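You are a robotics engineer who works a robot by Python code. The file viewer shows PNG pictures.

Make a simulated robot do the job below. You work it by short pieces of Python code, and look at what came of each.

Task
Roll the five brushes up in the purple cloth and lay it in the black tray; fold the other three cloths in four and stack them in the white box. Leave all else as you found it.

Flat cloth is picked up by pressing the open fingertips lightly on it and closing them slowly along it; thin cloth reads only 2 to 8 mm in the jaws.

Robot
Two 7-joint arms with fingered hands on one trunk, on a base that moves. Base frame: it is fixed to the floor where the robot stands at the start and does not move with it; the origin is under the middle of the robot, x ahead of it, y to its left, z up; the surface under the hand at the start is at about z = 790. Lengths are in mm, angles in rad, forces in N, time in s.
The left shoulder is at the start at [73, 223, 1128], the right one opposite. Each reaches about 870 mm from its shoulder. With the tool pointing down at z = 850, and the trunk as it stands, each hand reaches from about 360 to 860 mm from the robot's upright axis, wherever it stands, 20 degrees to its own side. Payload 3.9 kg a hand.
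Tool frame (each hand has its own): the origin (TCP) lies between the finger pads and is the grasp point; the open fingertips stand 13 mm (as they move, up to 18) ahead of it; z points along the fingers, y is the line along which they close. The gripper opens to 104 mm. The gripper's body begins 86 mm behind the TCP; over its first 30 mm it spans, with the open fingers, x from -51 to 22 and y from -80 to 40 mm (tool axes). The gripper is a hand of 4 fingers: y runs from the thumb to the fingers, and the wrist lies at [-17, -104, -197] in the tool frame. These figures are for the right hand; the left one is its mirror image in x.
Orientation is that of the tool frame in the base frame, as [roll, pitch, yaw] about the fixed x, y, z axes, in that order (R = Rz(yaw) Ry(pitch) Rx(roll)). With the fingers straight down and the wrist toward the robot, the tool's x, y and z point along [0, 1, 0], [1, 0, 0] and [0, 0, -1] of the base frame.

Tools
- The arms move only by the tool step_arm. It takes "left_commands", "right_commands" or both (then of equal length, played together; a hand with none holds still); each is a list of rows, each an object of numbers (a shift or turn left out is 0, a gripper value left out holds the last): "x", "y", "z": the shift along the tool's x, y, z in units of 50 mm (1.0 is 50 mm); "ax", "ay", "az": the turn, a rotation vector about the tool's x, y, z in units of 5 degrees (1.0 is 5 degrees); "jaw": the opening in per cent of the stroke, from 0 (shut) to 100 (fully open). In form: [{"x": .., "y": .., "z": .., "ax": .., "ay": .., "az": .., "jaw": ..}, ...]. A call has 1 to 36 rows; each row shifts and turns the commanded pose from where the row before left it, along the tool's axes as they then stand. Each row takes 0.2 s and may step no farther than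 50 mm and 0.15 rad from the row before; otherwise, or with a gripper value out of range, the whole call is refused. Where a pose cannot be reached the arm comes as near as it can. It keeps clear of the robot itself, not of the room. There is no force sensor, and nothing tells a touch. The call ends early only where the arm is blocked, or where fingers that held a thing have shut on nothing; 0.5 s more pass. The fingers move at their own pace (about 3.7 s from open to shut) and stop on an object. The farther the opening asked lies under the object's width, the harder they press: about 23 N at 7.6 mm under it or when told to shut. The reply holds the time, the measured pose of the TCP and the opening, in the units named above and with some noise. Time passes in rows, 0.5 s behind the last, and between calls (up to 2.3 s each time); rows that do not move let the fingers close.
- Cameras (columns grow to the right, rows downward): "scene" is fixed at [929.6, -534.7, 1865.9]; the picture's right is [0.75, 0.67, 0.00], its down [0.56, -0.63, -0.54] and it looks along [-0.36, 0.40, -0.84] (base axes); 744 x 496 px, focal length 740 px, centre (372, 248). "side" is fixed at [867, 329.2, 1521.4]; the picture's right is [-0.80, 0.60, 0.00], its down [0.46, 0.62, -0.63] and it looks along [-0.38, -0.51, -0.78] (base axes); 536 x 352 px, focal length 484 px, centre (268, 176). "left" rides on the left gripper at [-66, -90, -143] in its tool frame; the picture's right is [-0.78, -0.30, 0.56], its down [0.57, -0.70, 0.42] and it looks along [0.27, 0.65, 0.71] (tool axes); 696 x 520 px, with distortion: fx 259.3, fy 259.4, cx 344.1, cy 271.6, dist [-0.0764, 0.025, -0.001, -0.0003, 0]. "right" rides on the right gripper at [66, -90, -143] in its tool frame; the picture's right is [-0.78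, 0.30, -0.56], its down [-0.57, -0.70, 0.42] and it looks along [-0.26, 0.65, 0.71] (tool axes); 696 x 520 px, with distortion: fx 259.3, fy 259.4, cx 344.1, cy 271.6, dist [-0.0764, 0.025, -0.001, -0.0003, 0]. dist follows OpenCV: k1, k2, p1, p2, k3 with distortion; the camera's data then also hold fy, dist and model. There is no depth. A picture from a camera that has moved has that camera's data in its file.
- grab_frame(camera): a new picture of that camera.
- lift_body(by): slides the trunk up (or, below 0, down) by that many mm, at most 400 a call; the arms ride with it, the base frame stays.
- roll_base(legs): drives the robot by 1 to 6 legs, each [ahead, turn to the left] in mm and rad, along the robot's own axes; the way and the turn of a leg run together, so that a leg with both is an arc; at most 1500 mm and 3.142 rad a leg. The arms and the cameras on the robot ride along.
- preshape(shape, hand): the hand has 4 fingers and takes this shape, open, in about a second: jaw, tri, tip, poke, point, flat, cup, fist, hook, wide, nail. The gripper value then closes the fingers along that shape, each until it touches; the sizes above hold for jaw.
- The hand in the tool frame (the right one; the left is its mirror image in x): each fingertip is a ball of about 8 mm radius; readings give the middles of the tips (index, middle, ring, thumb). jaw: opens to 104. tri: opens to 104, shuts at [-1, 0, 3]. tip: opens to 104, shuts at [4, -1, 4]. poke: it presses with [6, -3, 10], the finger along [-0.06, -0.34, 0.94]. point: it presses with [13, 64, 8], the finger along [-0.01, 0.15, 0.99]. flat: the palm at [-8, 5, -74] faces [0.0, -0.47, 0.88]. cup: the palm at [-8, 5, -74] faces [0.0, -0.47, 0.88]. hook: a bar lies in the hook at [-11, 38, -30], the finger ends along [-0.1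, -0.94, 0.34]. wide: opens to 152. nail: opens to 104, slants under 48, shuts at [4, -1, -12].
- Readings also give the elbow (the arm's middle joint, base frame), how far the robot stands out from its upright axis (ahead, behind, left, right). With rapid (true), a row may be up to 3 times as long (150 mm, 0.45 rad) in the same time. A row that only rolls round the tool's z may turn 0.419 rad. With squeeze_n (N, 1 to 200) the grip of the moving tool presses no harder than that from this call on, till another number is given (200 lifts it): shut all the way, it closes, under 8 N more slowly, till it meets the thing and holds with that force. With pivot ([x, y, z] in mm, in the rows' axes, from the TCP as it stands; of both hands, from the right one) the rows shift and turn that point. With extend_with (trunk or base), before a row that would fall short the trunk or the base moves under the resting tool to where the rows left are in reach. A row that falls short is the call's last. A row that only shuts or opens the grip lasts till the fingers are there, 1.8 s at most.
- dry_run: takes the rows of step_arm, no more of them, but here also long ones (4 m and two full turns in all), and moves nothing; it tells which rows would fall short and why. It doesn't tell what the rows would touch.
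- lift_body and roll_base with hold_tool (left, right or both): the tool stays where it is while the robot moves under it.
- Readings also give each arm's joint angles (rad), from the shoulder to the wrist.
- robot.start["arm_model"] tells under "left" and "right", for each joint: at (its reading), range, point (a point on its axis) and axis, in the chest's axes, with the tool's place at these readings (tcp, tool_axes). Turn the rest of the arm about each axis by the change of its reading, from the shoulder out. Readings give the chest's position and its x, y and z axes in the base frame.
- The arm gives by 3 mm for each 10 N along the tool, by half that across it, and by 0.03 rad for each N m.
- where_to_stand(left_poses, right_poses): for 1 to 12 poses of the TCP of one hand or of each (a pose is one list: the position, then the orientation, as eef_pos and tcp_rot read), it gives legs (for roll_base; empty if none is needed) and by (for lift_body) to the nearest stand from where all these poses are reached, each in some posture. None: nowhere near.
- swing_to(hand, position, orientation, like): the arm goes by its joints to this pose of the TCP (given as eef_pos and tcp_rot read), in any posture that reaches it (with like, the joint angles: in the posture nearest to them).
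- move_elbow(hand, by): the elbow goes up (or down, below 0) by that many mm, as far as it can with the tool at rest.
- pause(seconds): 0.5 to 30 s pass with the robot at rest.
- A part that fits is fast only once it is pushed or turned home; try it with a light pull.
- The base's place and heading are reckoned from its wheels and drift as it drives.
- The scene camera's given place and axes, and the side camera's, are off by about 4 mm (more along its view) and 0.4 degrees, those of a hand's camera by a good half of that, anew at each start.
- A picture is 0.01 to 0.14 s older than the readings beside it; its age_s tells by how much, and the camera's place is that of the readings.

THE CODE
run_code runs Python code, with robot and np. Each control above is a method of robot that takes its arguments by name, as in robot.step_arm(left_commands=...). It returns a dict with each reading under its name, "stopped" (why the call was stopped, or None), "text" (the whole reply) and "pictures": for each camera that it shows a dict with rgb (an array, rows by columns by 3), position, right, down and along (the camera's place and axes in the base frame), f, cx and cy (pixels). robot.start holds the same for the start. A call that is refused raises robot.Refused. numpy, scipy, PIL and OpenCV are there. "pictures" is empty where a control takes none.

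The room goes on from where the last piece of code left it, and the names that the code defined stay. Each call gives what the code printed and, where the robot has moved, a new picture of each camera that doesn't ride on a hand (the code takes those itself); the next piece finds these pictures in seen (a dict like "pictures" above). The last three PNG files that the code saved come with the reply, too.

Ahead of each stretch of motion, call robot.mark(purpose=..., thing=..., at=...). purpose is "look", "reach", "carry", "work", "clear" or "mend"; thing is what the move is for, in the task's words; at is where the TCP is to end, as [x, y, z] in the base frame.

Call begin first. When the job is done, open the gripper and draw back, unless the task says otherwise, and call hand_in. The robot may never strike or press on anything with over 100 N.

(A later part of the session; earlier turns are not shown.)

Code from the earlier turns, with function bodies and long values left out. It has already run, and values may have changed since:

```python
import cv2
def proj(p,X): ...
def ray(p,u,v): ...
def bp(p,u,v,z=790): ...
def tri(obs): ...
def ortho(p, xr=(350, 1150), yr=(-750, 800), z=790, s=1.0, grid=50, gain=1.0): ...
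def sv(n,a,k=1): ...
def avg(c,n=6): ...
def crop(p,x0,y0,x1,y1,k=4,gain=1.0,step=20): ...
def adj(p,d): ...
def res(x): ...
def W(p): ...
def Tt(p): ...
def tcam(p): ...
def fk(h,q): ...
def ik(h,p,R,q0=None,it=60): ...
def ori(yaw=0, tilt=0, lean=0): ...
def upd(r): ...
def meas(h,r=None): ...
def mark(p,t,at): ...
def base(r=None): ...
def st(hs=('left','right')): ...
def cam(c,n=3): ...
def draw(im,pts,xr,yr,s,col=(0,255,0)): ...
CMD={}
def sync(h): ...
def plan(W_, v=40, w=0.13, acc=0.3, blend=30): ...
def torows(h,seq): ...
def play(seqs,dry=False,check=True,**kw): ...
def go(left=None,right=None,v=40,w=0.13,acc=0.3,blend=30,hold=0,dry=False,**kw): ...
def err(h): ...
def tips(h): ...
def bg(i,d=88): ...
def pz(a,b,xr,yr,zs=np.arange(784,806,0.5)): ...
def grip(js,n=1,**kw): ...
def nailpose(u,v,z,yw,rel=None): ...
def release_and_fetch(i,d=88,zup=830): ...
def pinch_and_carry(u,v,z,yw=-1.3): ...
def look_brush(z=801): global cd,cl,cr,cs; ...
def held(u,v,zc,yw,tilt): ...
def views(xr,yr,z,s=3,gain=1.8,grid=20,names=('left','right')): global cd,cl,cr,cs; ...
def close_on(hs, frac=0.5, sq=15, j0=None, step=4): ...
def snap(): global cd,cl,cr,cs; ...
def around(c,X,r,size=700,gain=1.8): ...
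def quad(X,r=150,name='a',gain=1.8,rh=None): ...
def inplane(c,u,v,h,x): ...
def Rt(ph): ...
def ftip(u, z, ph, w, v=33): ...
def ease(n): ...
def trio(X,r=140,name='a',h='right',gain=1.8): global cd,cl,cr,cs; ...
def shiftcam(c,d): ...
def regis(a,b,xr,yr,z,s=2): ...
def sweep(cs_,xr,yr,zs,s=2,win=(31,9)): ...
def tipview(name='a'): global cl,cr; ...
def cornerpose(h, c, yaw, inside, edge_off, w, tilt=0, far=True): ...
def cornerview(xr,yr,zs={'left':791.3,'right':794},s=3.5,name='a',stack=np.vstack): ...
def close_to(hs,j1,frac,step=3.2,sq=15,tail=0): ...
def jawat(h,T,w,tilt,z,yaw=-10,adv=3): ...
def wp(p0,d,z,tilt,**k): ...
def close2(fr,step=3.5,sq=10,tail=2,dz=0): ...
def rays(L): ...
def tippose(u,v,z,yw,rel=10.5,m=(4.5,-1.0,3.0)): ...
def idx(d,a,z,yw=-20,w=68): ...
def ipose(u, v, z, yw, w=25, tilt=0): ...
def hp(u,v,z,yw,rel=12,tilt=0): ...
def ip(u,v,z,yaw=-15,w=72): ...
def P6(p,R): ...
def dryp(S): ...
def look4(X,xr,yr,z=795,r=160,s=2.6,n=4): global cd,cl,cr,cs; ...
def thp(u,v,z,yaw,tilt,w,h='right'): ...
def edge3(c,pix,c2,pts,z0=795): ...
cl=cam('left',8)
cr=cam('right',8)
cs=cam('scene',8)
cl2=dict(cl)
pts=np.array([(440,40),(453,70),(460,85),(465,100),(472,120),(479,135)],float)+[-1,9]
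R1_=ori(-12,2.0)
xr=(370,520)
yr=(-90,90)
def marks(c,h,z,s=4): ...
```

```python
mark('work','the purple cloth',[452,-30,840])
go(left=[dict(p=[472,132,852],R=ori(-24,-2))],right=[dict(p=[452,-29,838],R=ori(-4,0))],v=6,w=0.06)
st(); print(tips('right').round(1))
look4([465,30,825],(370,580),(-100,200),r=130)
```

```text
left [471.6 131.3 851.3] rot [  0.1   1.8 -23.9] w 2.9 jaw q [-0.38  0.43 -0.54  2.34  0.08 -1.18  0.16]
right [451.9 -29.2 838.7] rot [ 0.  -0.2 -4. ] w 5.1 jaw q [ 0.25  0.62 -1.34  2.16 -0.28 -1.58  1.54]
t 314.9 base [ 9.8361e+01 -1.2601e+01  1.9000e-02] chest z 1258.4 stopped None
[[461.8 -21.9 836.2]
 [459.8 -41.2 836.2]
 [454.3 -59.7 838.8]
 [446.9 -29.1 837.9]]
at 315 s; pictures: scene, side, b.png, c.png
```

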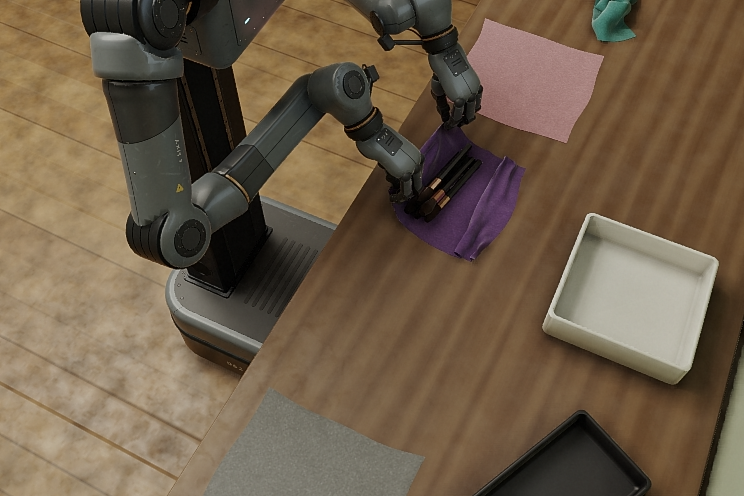

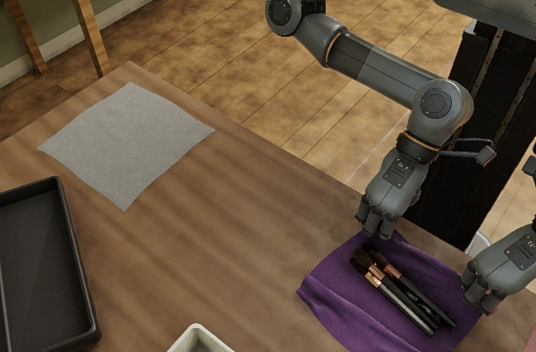

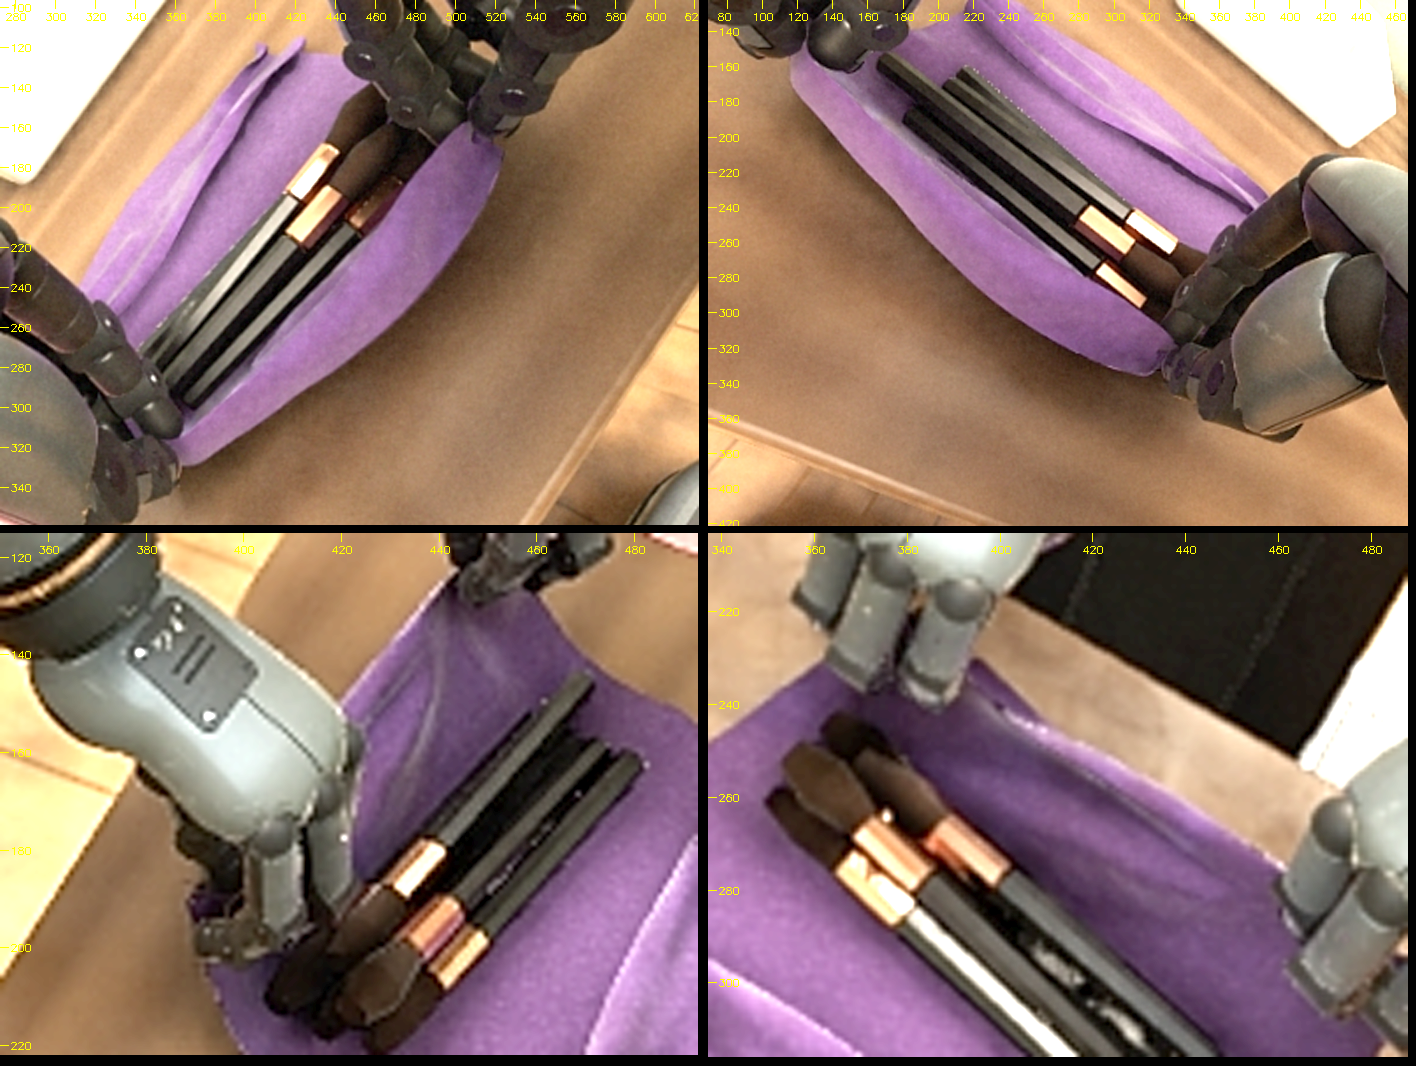

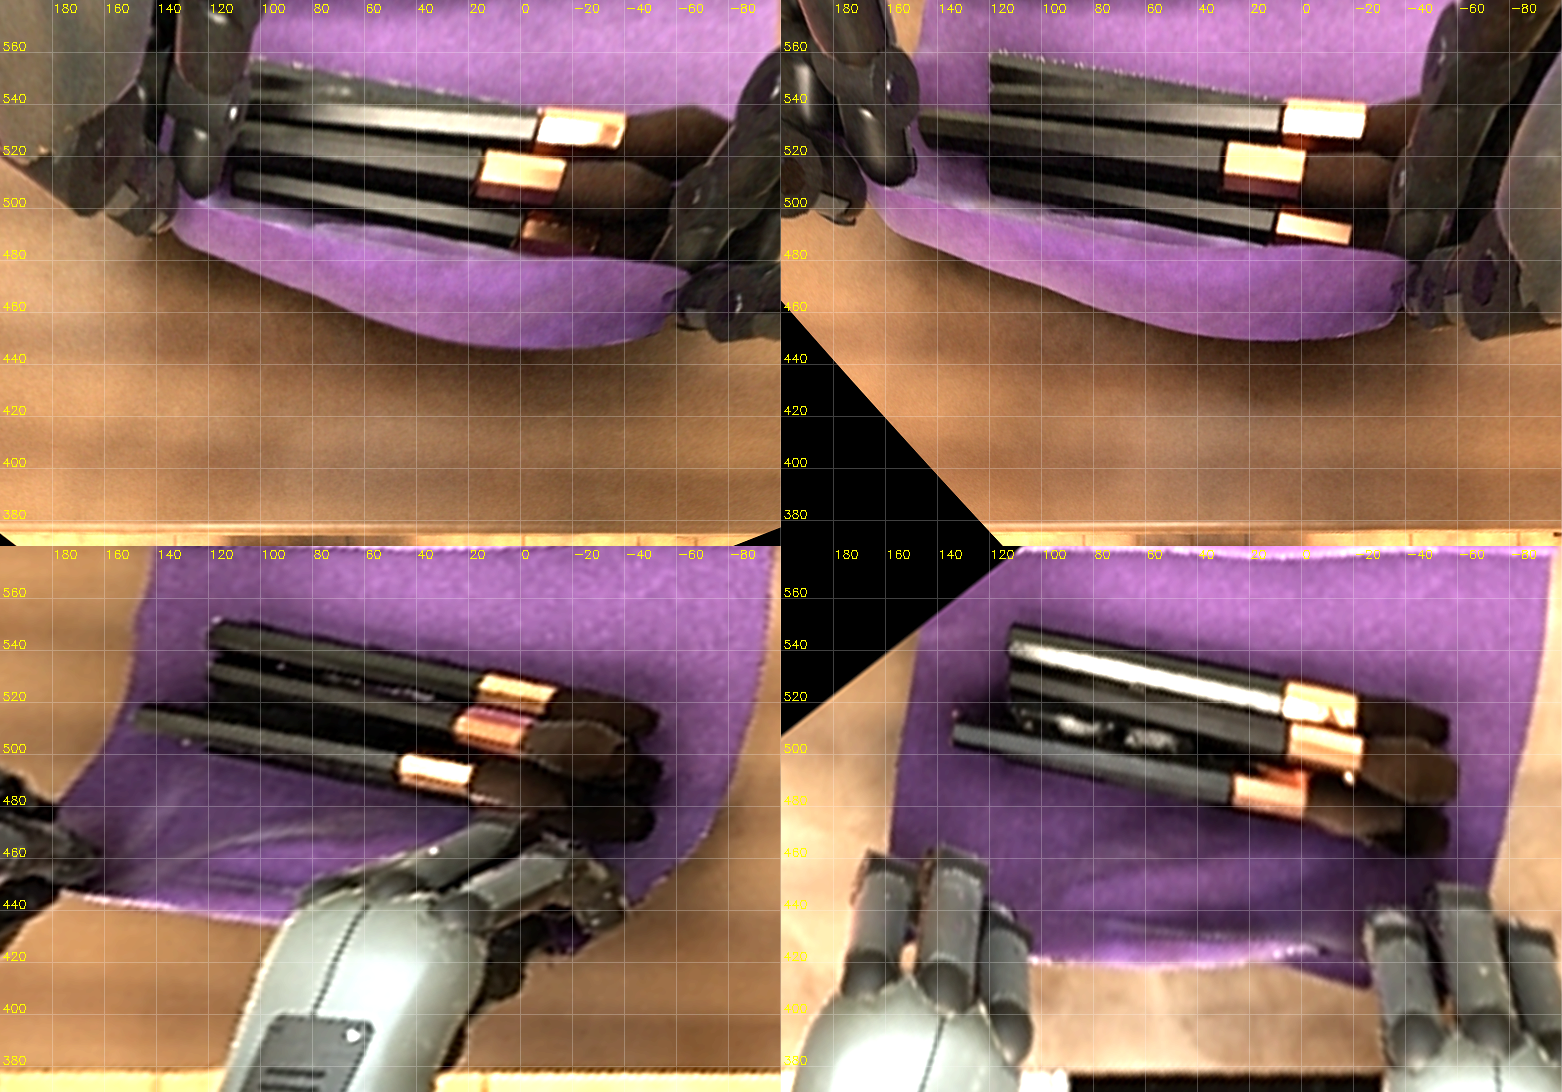

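```python
mark('work','the purple cloth',[484,-34,853])
go(left=[dict(p=[490,130,860],R=ori(-24,-8)),dict(p=[514,127,861],R=ori(-24,-16))],right=[dict(p=[464,-31,850],R=ori(-3,-7)),dict(p=[483,-34,854],R=ori(-3,-16))],v=6,w=0.06,blend=12)
st(); print(tips('right').round(1))
look4([495,40,830],(400,610),(-100,200),r=130)
```

```text
left [513.6 126.6 860.9] rot [ -0.1  16.  -24. ] w 2.9 jaw q [-0.04  0.35 -0.52  2.16  0.23 -1.57  0.2 ]
right [482.4 -34.5 855.1] rot [ 0.1 15.8 -2.9] w 5.1 jaw q [ 0.34  0.58 -1.11  2.15  0.19 -1.65  1.35]
t 317.2 base [ 9.8361e+01 -1.2601e+01  1.9000e-02] chest z 1258.2 stopped None
[[491.1 -26.9 850.2]
 [489.5 -46.3 850.3]
 [485.2 -65.  853.9]
 [477.4 -34.6 855.7]]
at 317 s; pictures: scene, side, b.png, c.png
```

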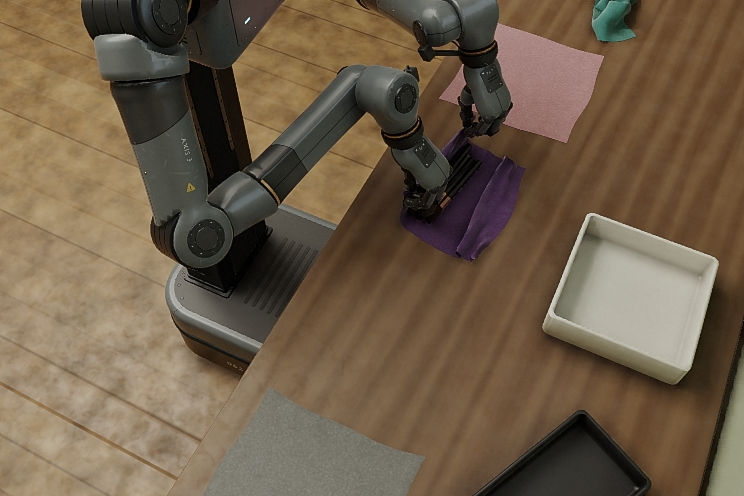

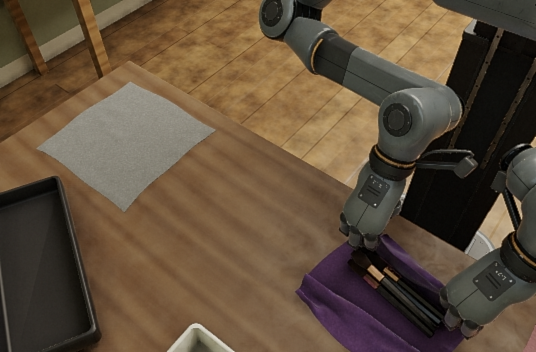

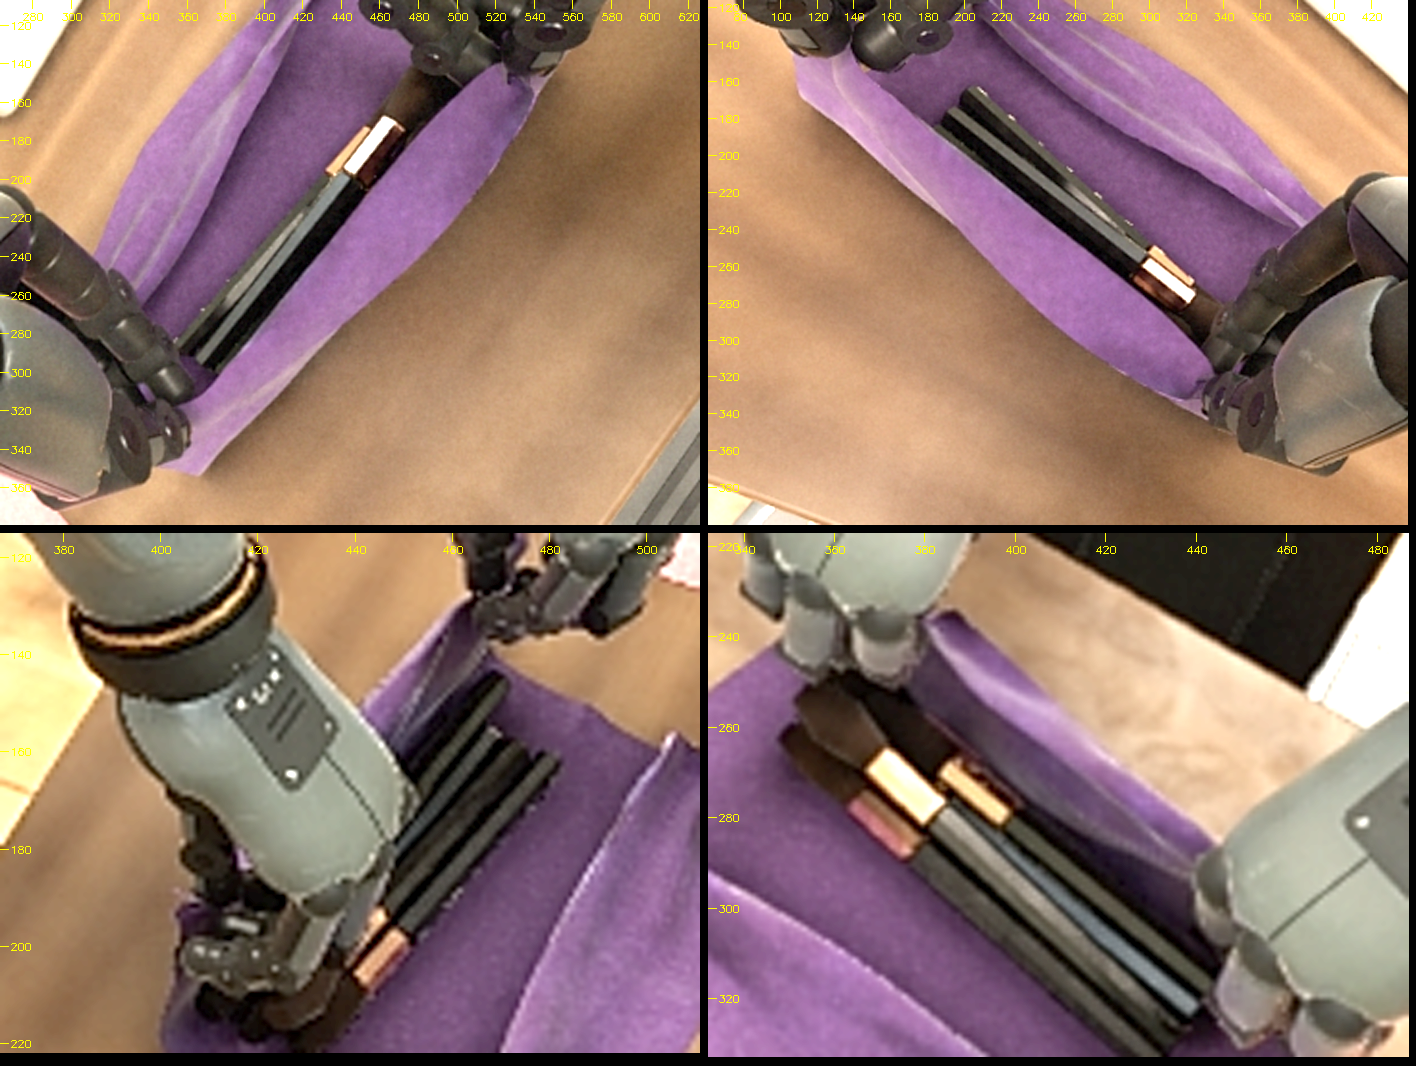

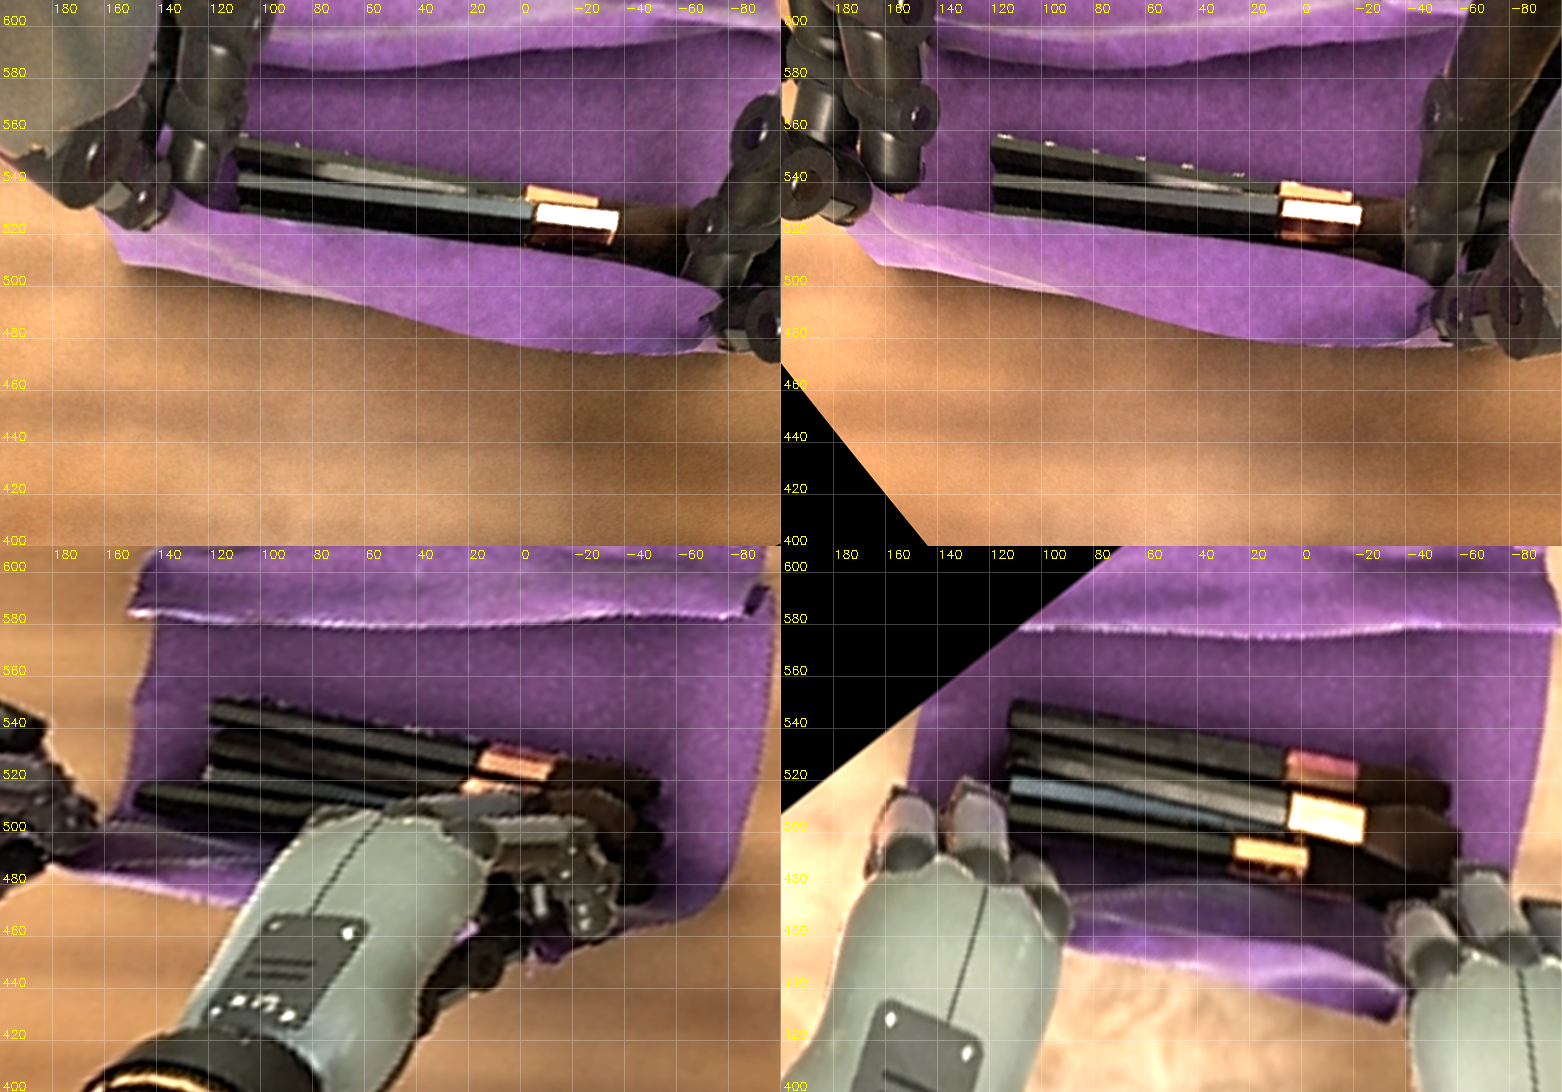

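```python
mark('work','the purple cloth',[506,-38,844])
go(left=[dict(p=[533,124,852],R=ori(-23,-22)),dict(p=[547,121,835],R=ori(-22,-27))],right=[dict(p=[496,-36,851],R=ori(-3,-22)),dict(p=[506,-38,844],R=ori(-3,-27))],v=6,w=0.06,blend=10)
st(); print(tips('left').round(1),tips('right').round(1))
look4([515,40,825],(420,630),(-100,200),r=130)
```

```text
left [546.4 120.7 835.2] rot [  0.1  26.8 -22.1] w 2.9 jaw q [ 0.17  0.28 -0.52  1.87  0.3  -1.69  0.24]
right [505.5 -38.3 845.3] rot [ 0.2 27.  -2.7] w 5.1 jaw q [ 0.4   0.52 -0.98  2.01  0.46 -1.68  1.23]
t 319.3 base [ 9.8361e+01 -1.2601e+01  1.9000e-02] chest z 1258.2 stopped None
[[549.1 112.6 828. ]
 [555.  129.  829.5]
 [560.6 147.1 833.8]
 [541.9 122.  836.6]] [[513.  -30.7 838.9]
 [511.5 -50.  839.1]
 [508.1 -68.8 843.3]
 [500.7 -38.4 846.9]]
at 319 s; pictures: scene, side, b.png, c.png
```

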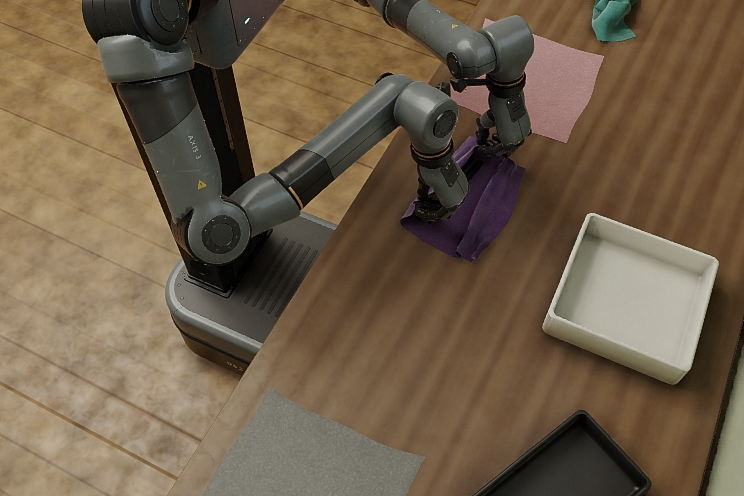

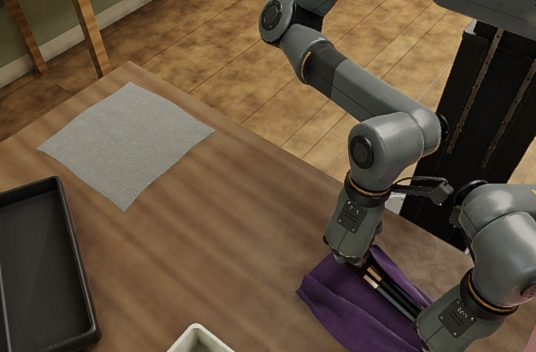

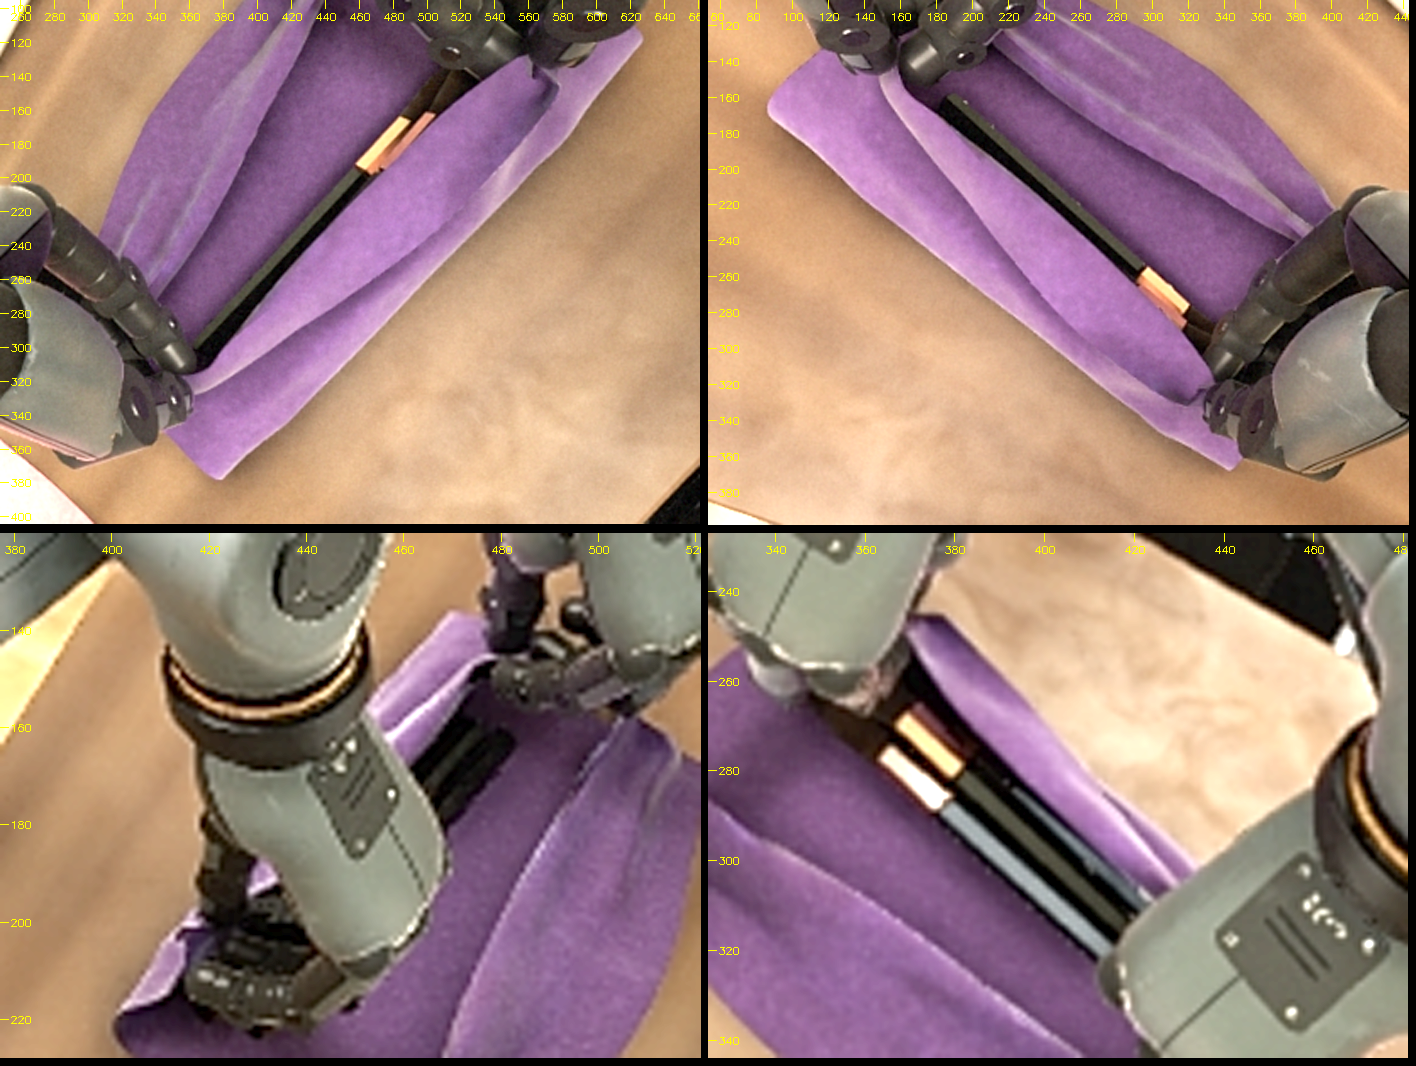

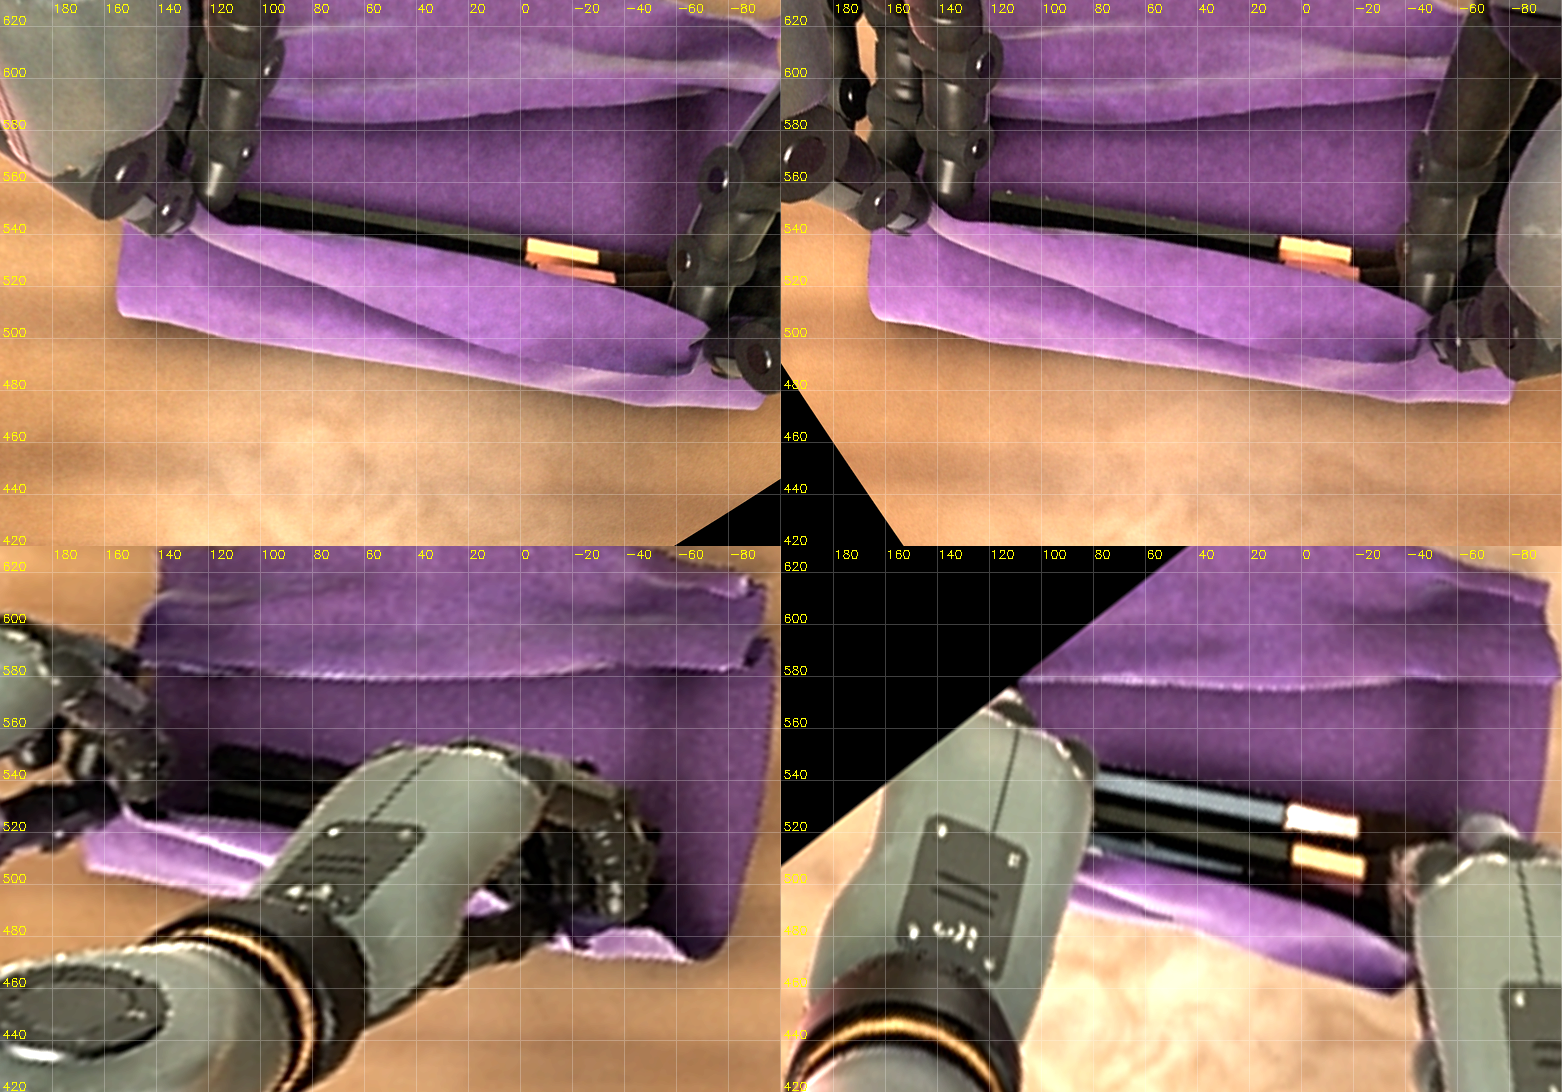

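```python
SL=[];SR=[]
pl,Rl=CMD['left']; pr,Rr_=CMD['right']; fw=np.array([0.985,-0.17,0])
for dz in(3,7,10): SL.append((pl+[0.2*dz,1,-dz],Rl,0)); SR.append((pr+[0.15*dz,0,-0.1*dz],Rr_,0))
pl2=SL[-1][0]; pr2=SR[-1][0]
for k,(w,s) in enumerate([(3,0),(8,1),(13,4),(17,9),(18,15),(18,21),(18,27),(18,31)]):
    SL.append((pl2+Rl[:,1]*(w-3)/2+fw*s*0.55+[0,0,0.25*w],Rl,16)); SR.append((pr2+Rr_[:,1]*(w-3)/2+fw*s+[0,0,-0.17*s],Rr_,16))
mark('work','the purple cloth',SR[-1][0])
play({'left':SL,'right':SR})
st(); print(tips('left').round(1),tips('right').round(1))
look4([515,40,820],(420,630),(-100,200),r=130)
```

```text
left [571.9 115.9 826.3] rot [  0.1  26.8 -22.1] w 16.9 jaw q [ 0.24  0.26 -0.52  1.76  0.31 -1.65  0.23]
right [544.6 -43.9 835.3] rot [ 0.2 27.  -2.7] w 14.3 jaw q [ 0.46  0.5  -0.94  1.87  0.5  -1.62  1.17]
t 322.6 base [ 9.8361e+01 -1.2601e+01  1.9000e-02] chest z 1258.2 stopped None
[[581.  102.9 815.9]
 [587.7 121.  815.4]
 [596.3 139.3 818.9]
 [556.2 122.6 832.2]] [[557.1 -35.5 824.4]
 [557.1 -55.2 824. ]
 [557.3 -75.5 828.7]
 [528.3 -43.1 840.6]]
at 323 s; pictures: scene, side, b.png, c.png
```

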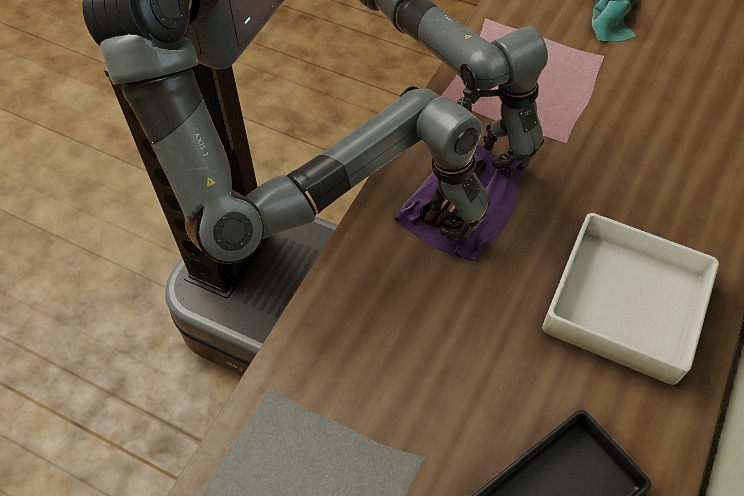

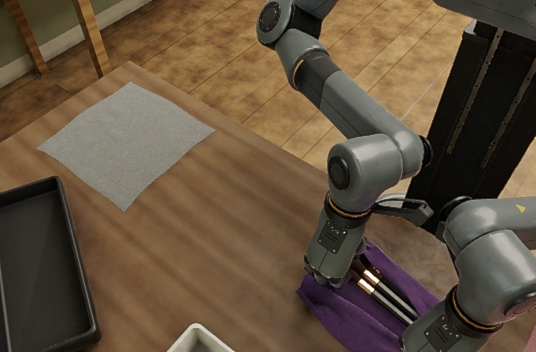

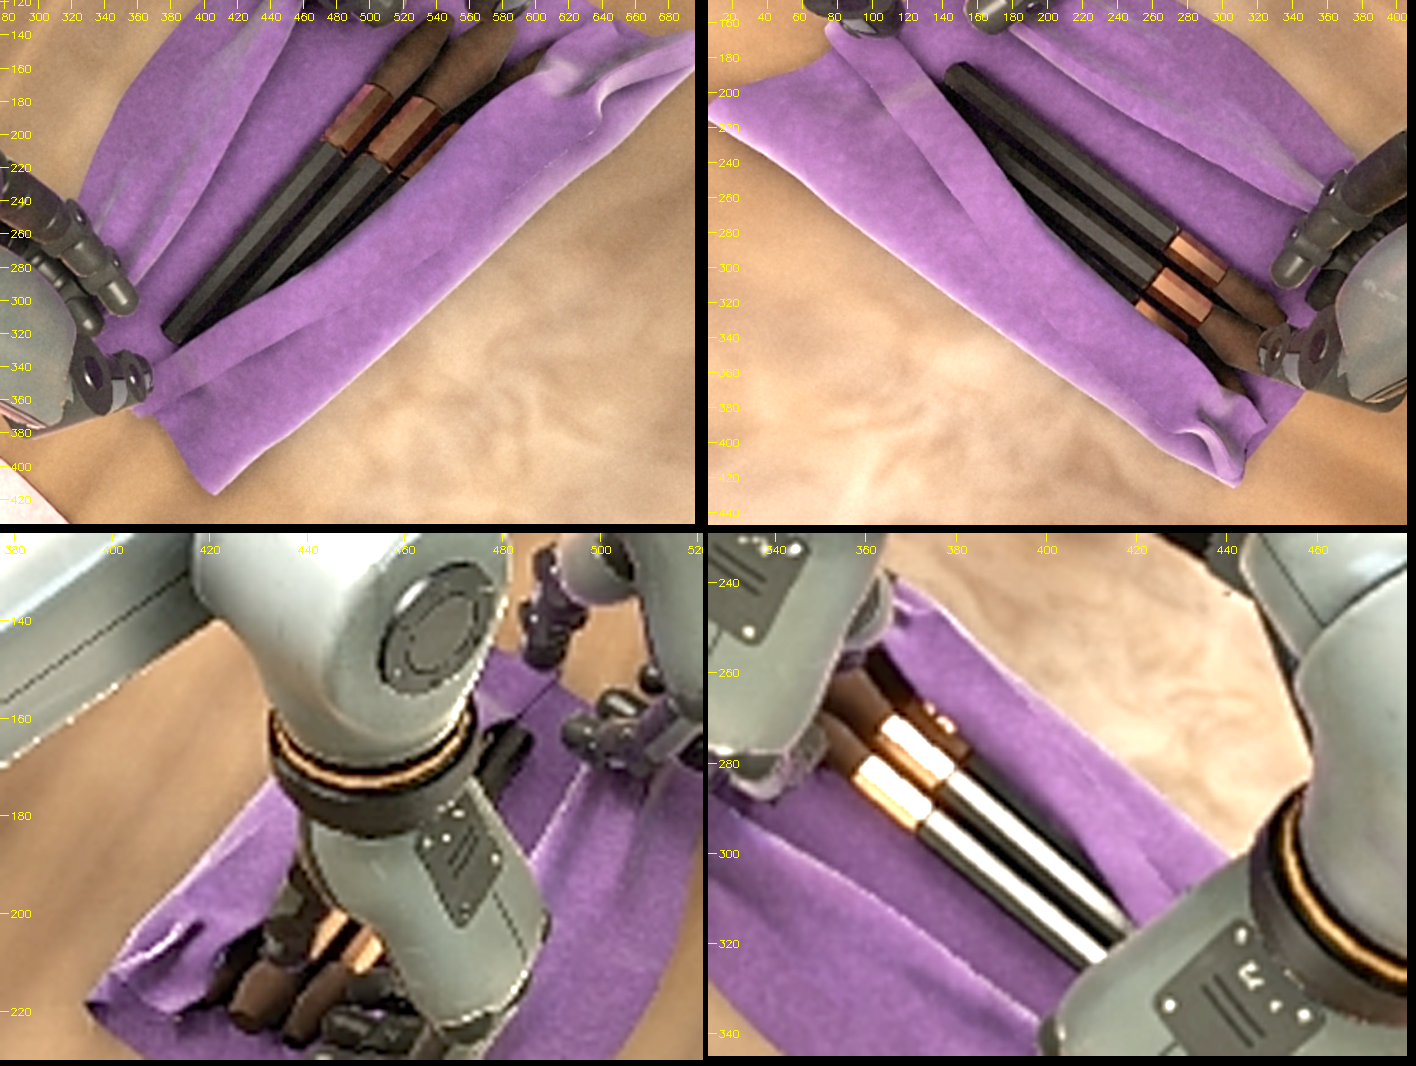

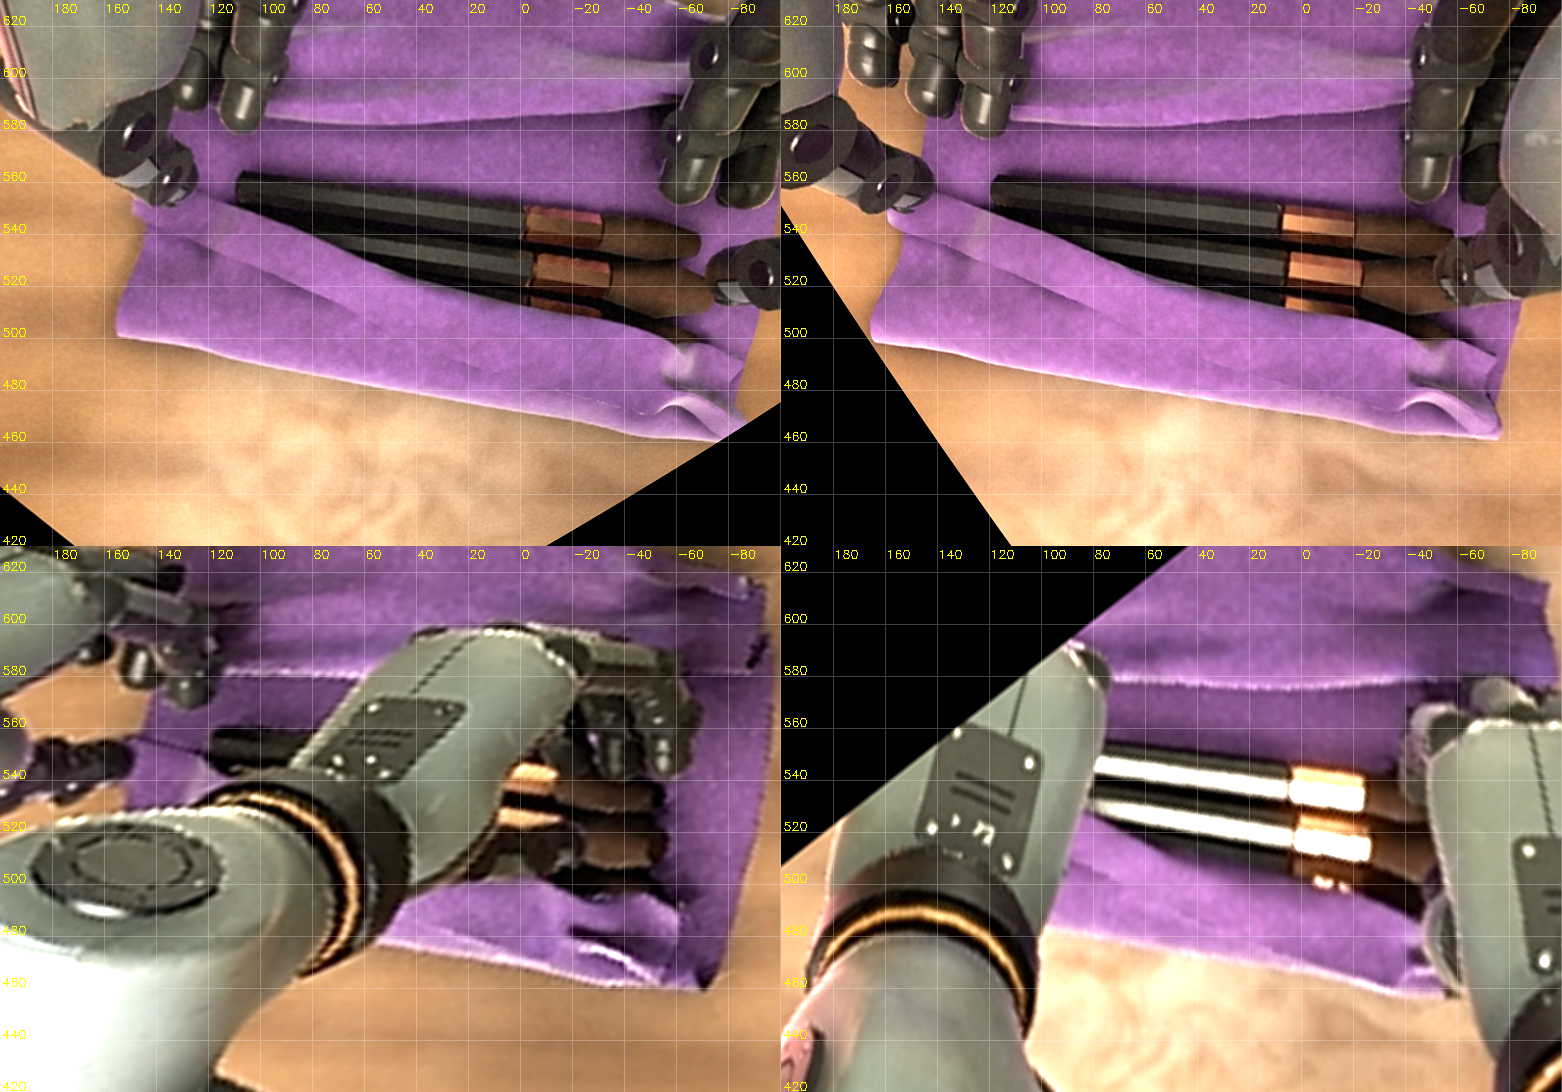

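```python
def fp(h,u,v,z,yaw,tilt,w=16):
    # pose with the point between index and middle tips at (u,v,z)
    R=ori(yaw,tilt); t=np.array([-1 if h=='right' else 1,w/2+8,4.2]); return dict(p=np.array([u,v,z],float)-R@t,R=R)
Lw=[dict(fp('left',592,106,816,-27,-20),r=4),dict(fp('left',598,104,805,-28,-15),r=4),fp('left',640,100,802.5,-28,-8),fp('left',690,96,800,-28,-4)]
Rw=[dict(fp('right',586,-28,828,10,-20),r=4),dict(fp('right',600,-25,808,13,-15),r=4),fp('right',640,-28,805.3,13,-8),fp('right',685,-32,803,13,-4)]
mark('mend','the purple cloth',Rw[-1]['p'])
go(left=Lw,right=Rw,v=11,w=0.1,blend=10)
st(); print(err('left'),err('right'))
look4([590,30,805],(440,740),(-130,190),r=170,s=2.3)
```

```text
left [675.5 101.4 805.2] rot [ -0.1   4.1 -28.2] w 16.9 jaw q [ 0.29  0.27 -0.48  1.57  0.35 -1.11  0.05]
right [669.5 -35.5 809.3] rot [-0.3  4.1 13.1] w 14.3 jaw q [ 0.57  0.5  -1.04  1.58  0.27 -1.09  0.96]
t 326.3 base [ 9.8361e+01 -1.2601e+01  1.9000e-02] chest z 1258.3 stopped None
(array([-0.2, -1. , -0.1]), array([-0.05,  0.14, -0.18])) (array([-0.1, -1. ,  1. ]), array([-0.3 ,  0.03,  0.13]))
at 326 s; pictures: scene, side, b.png, c.png
```

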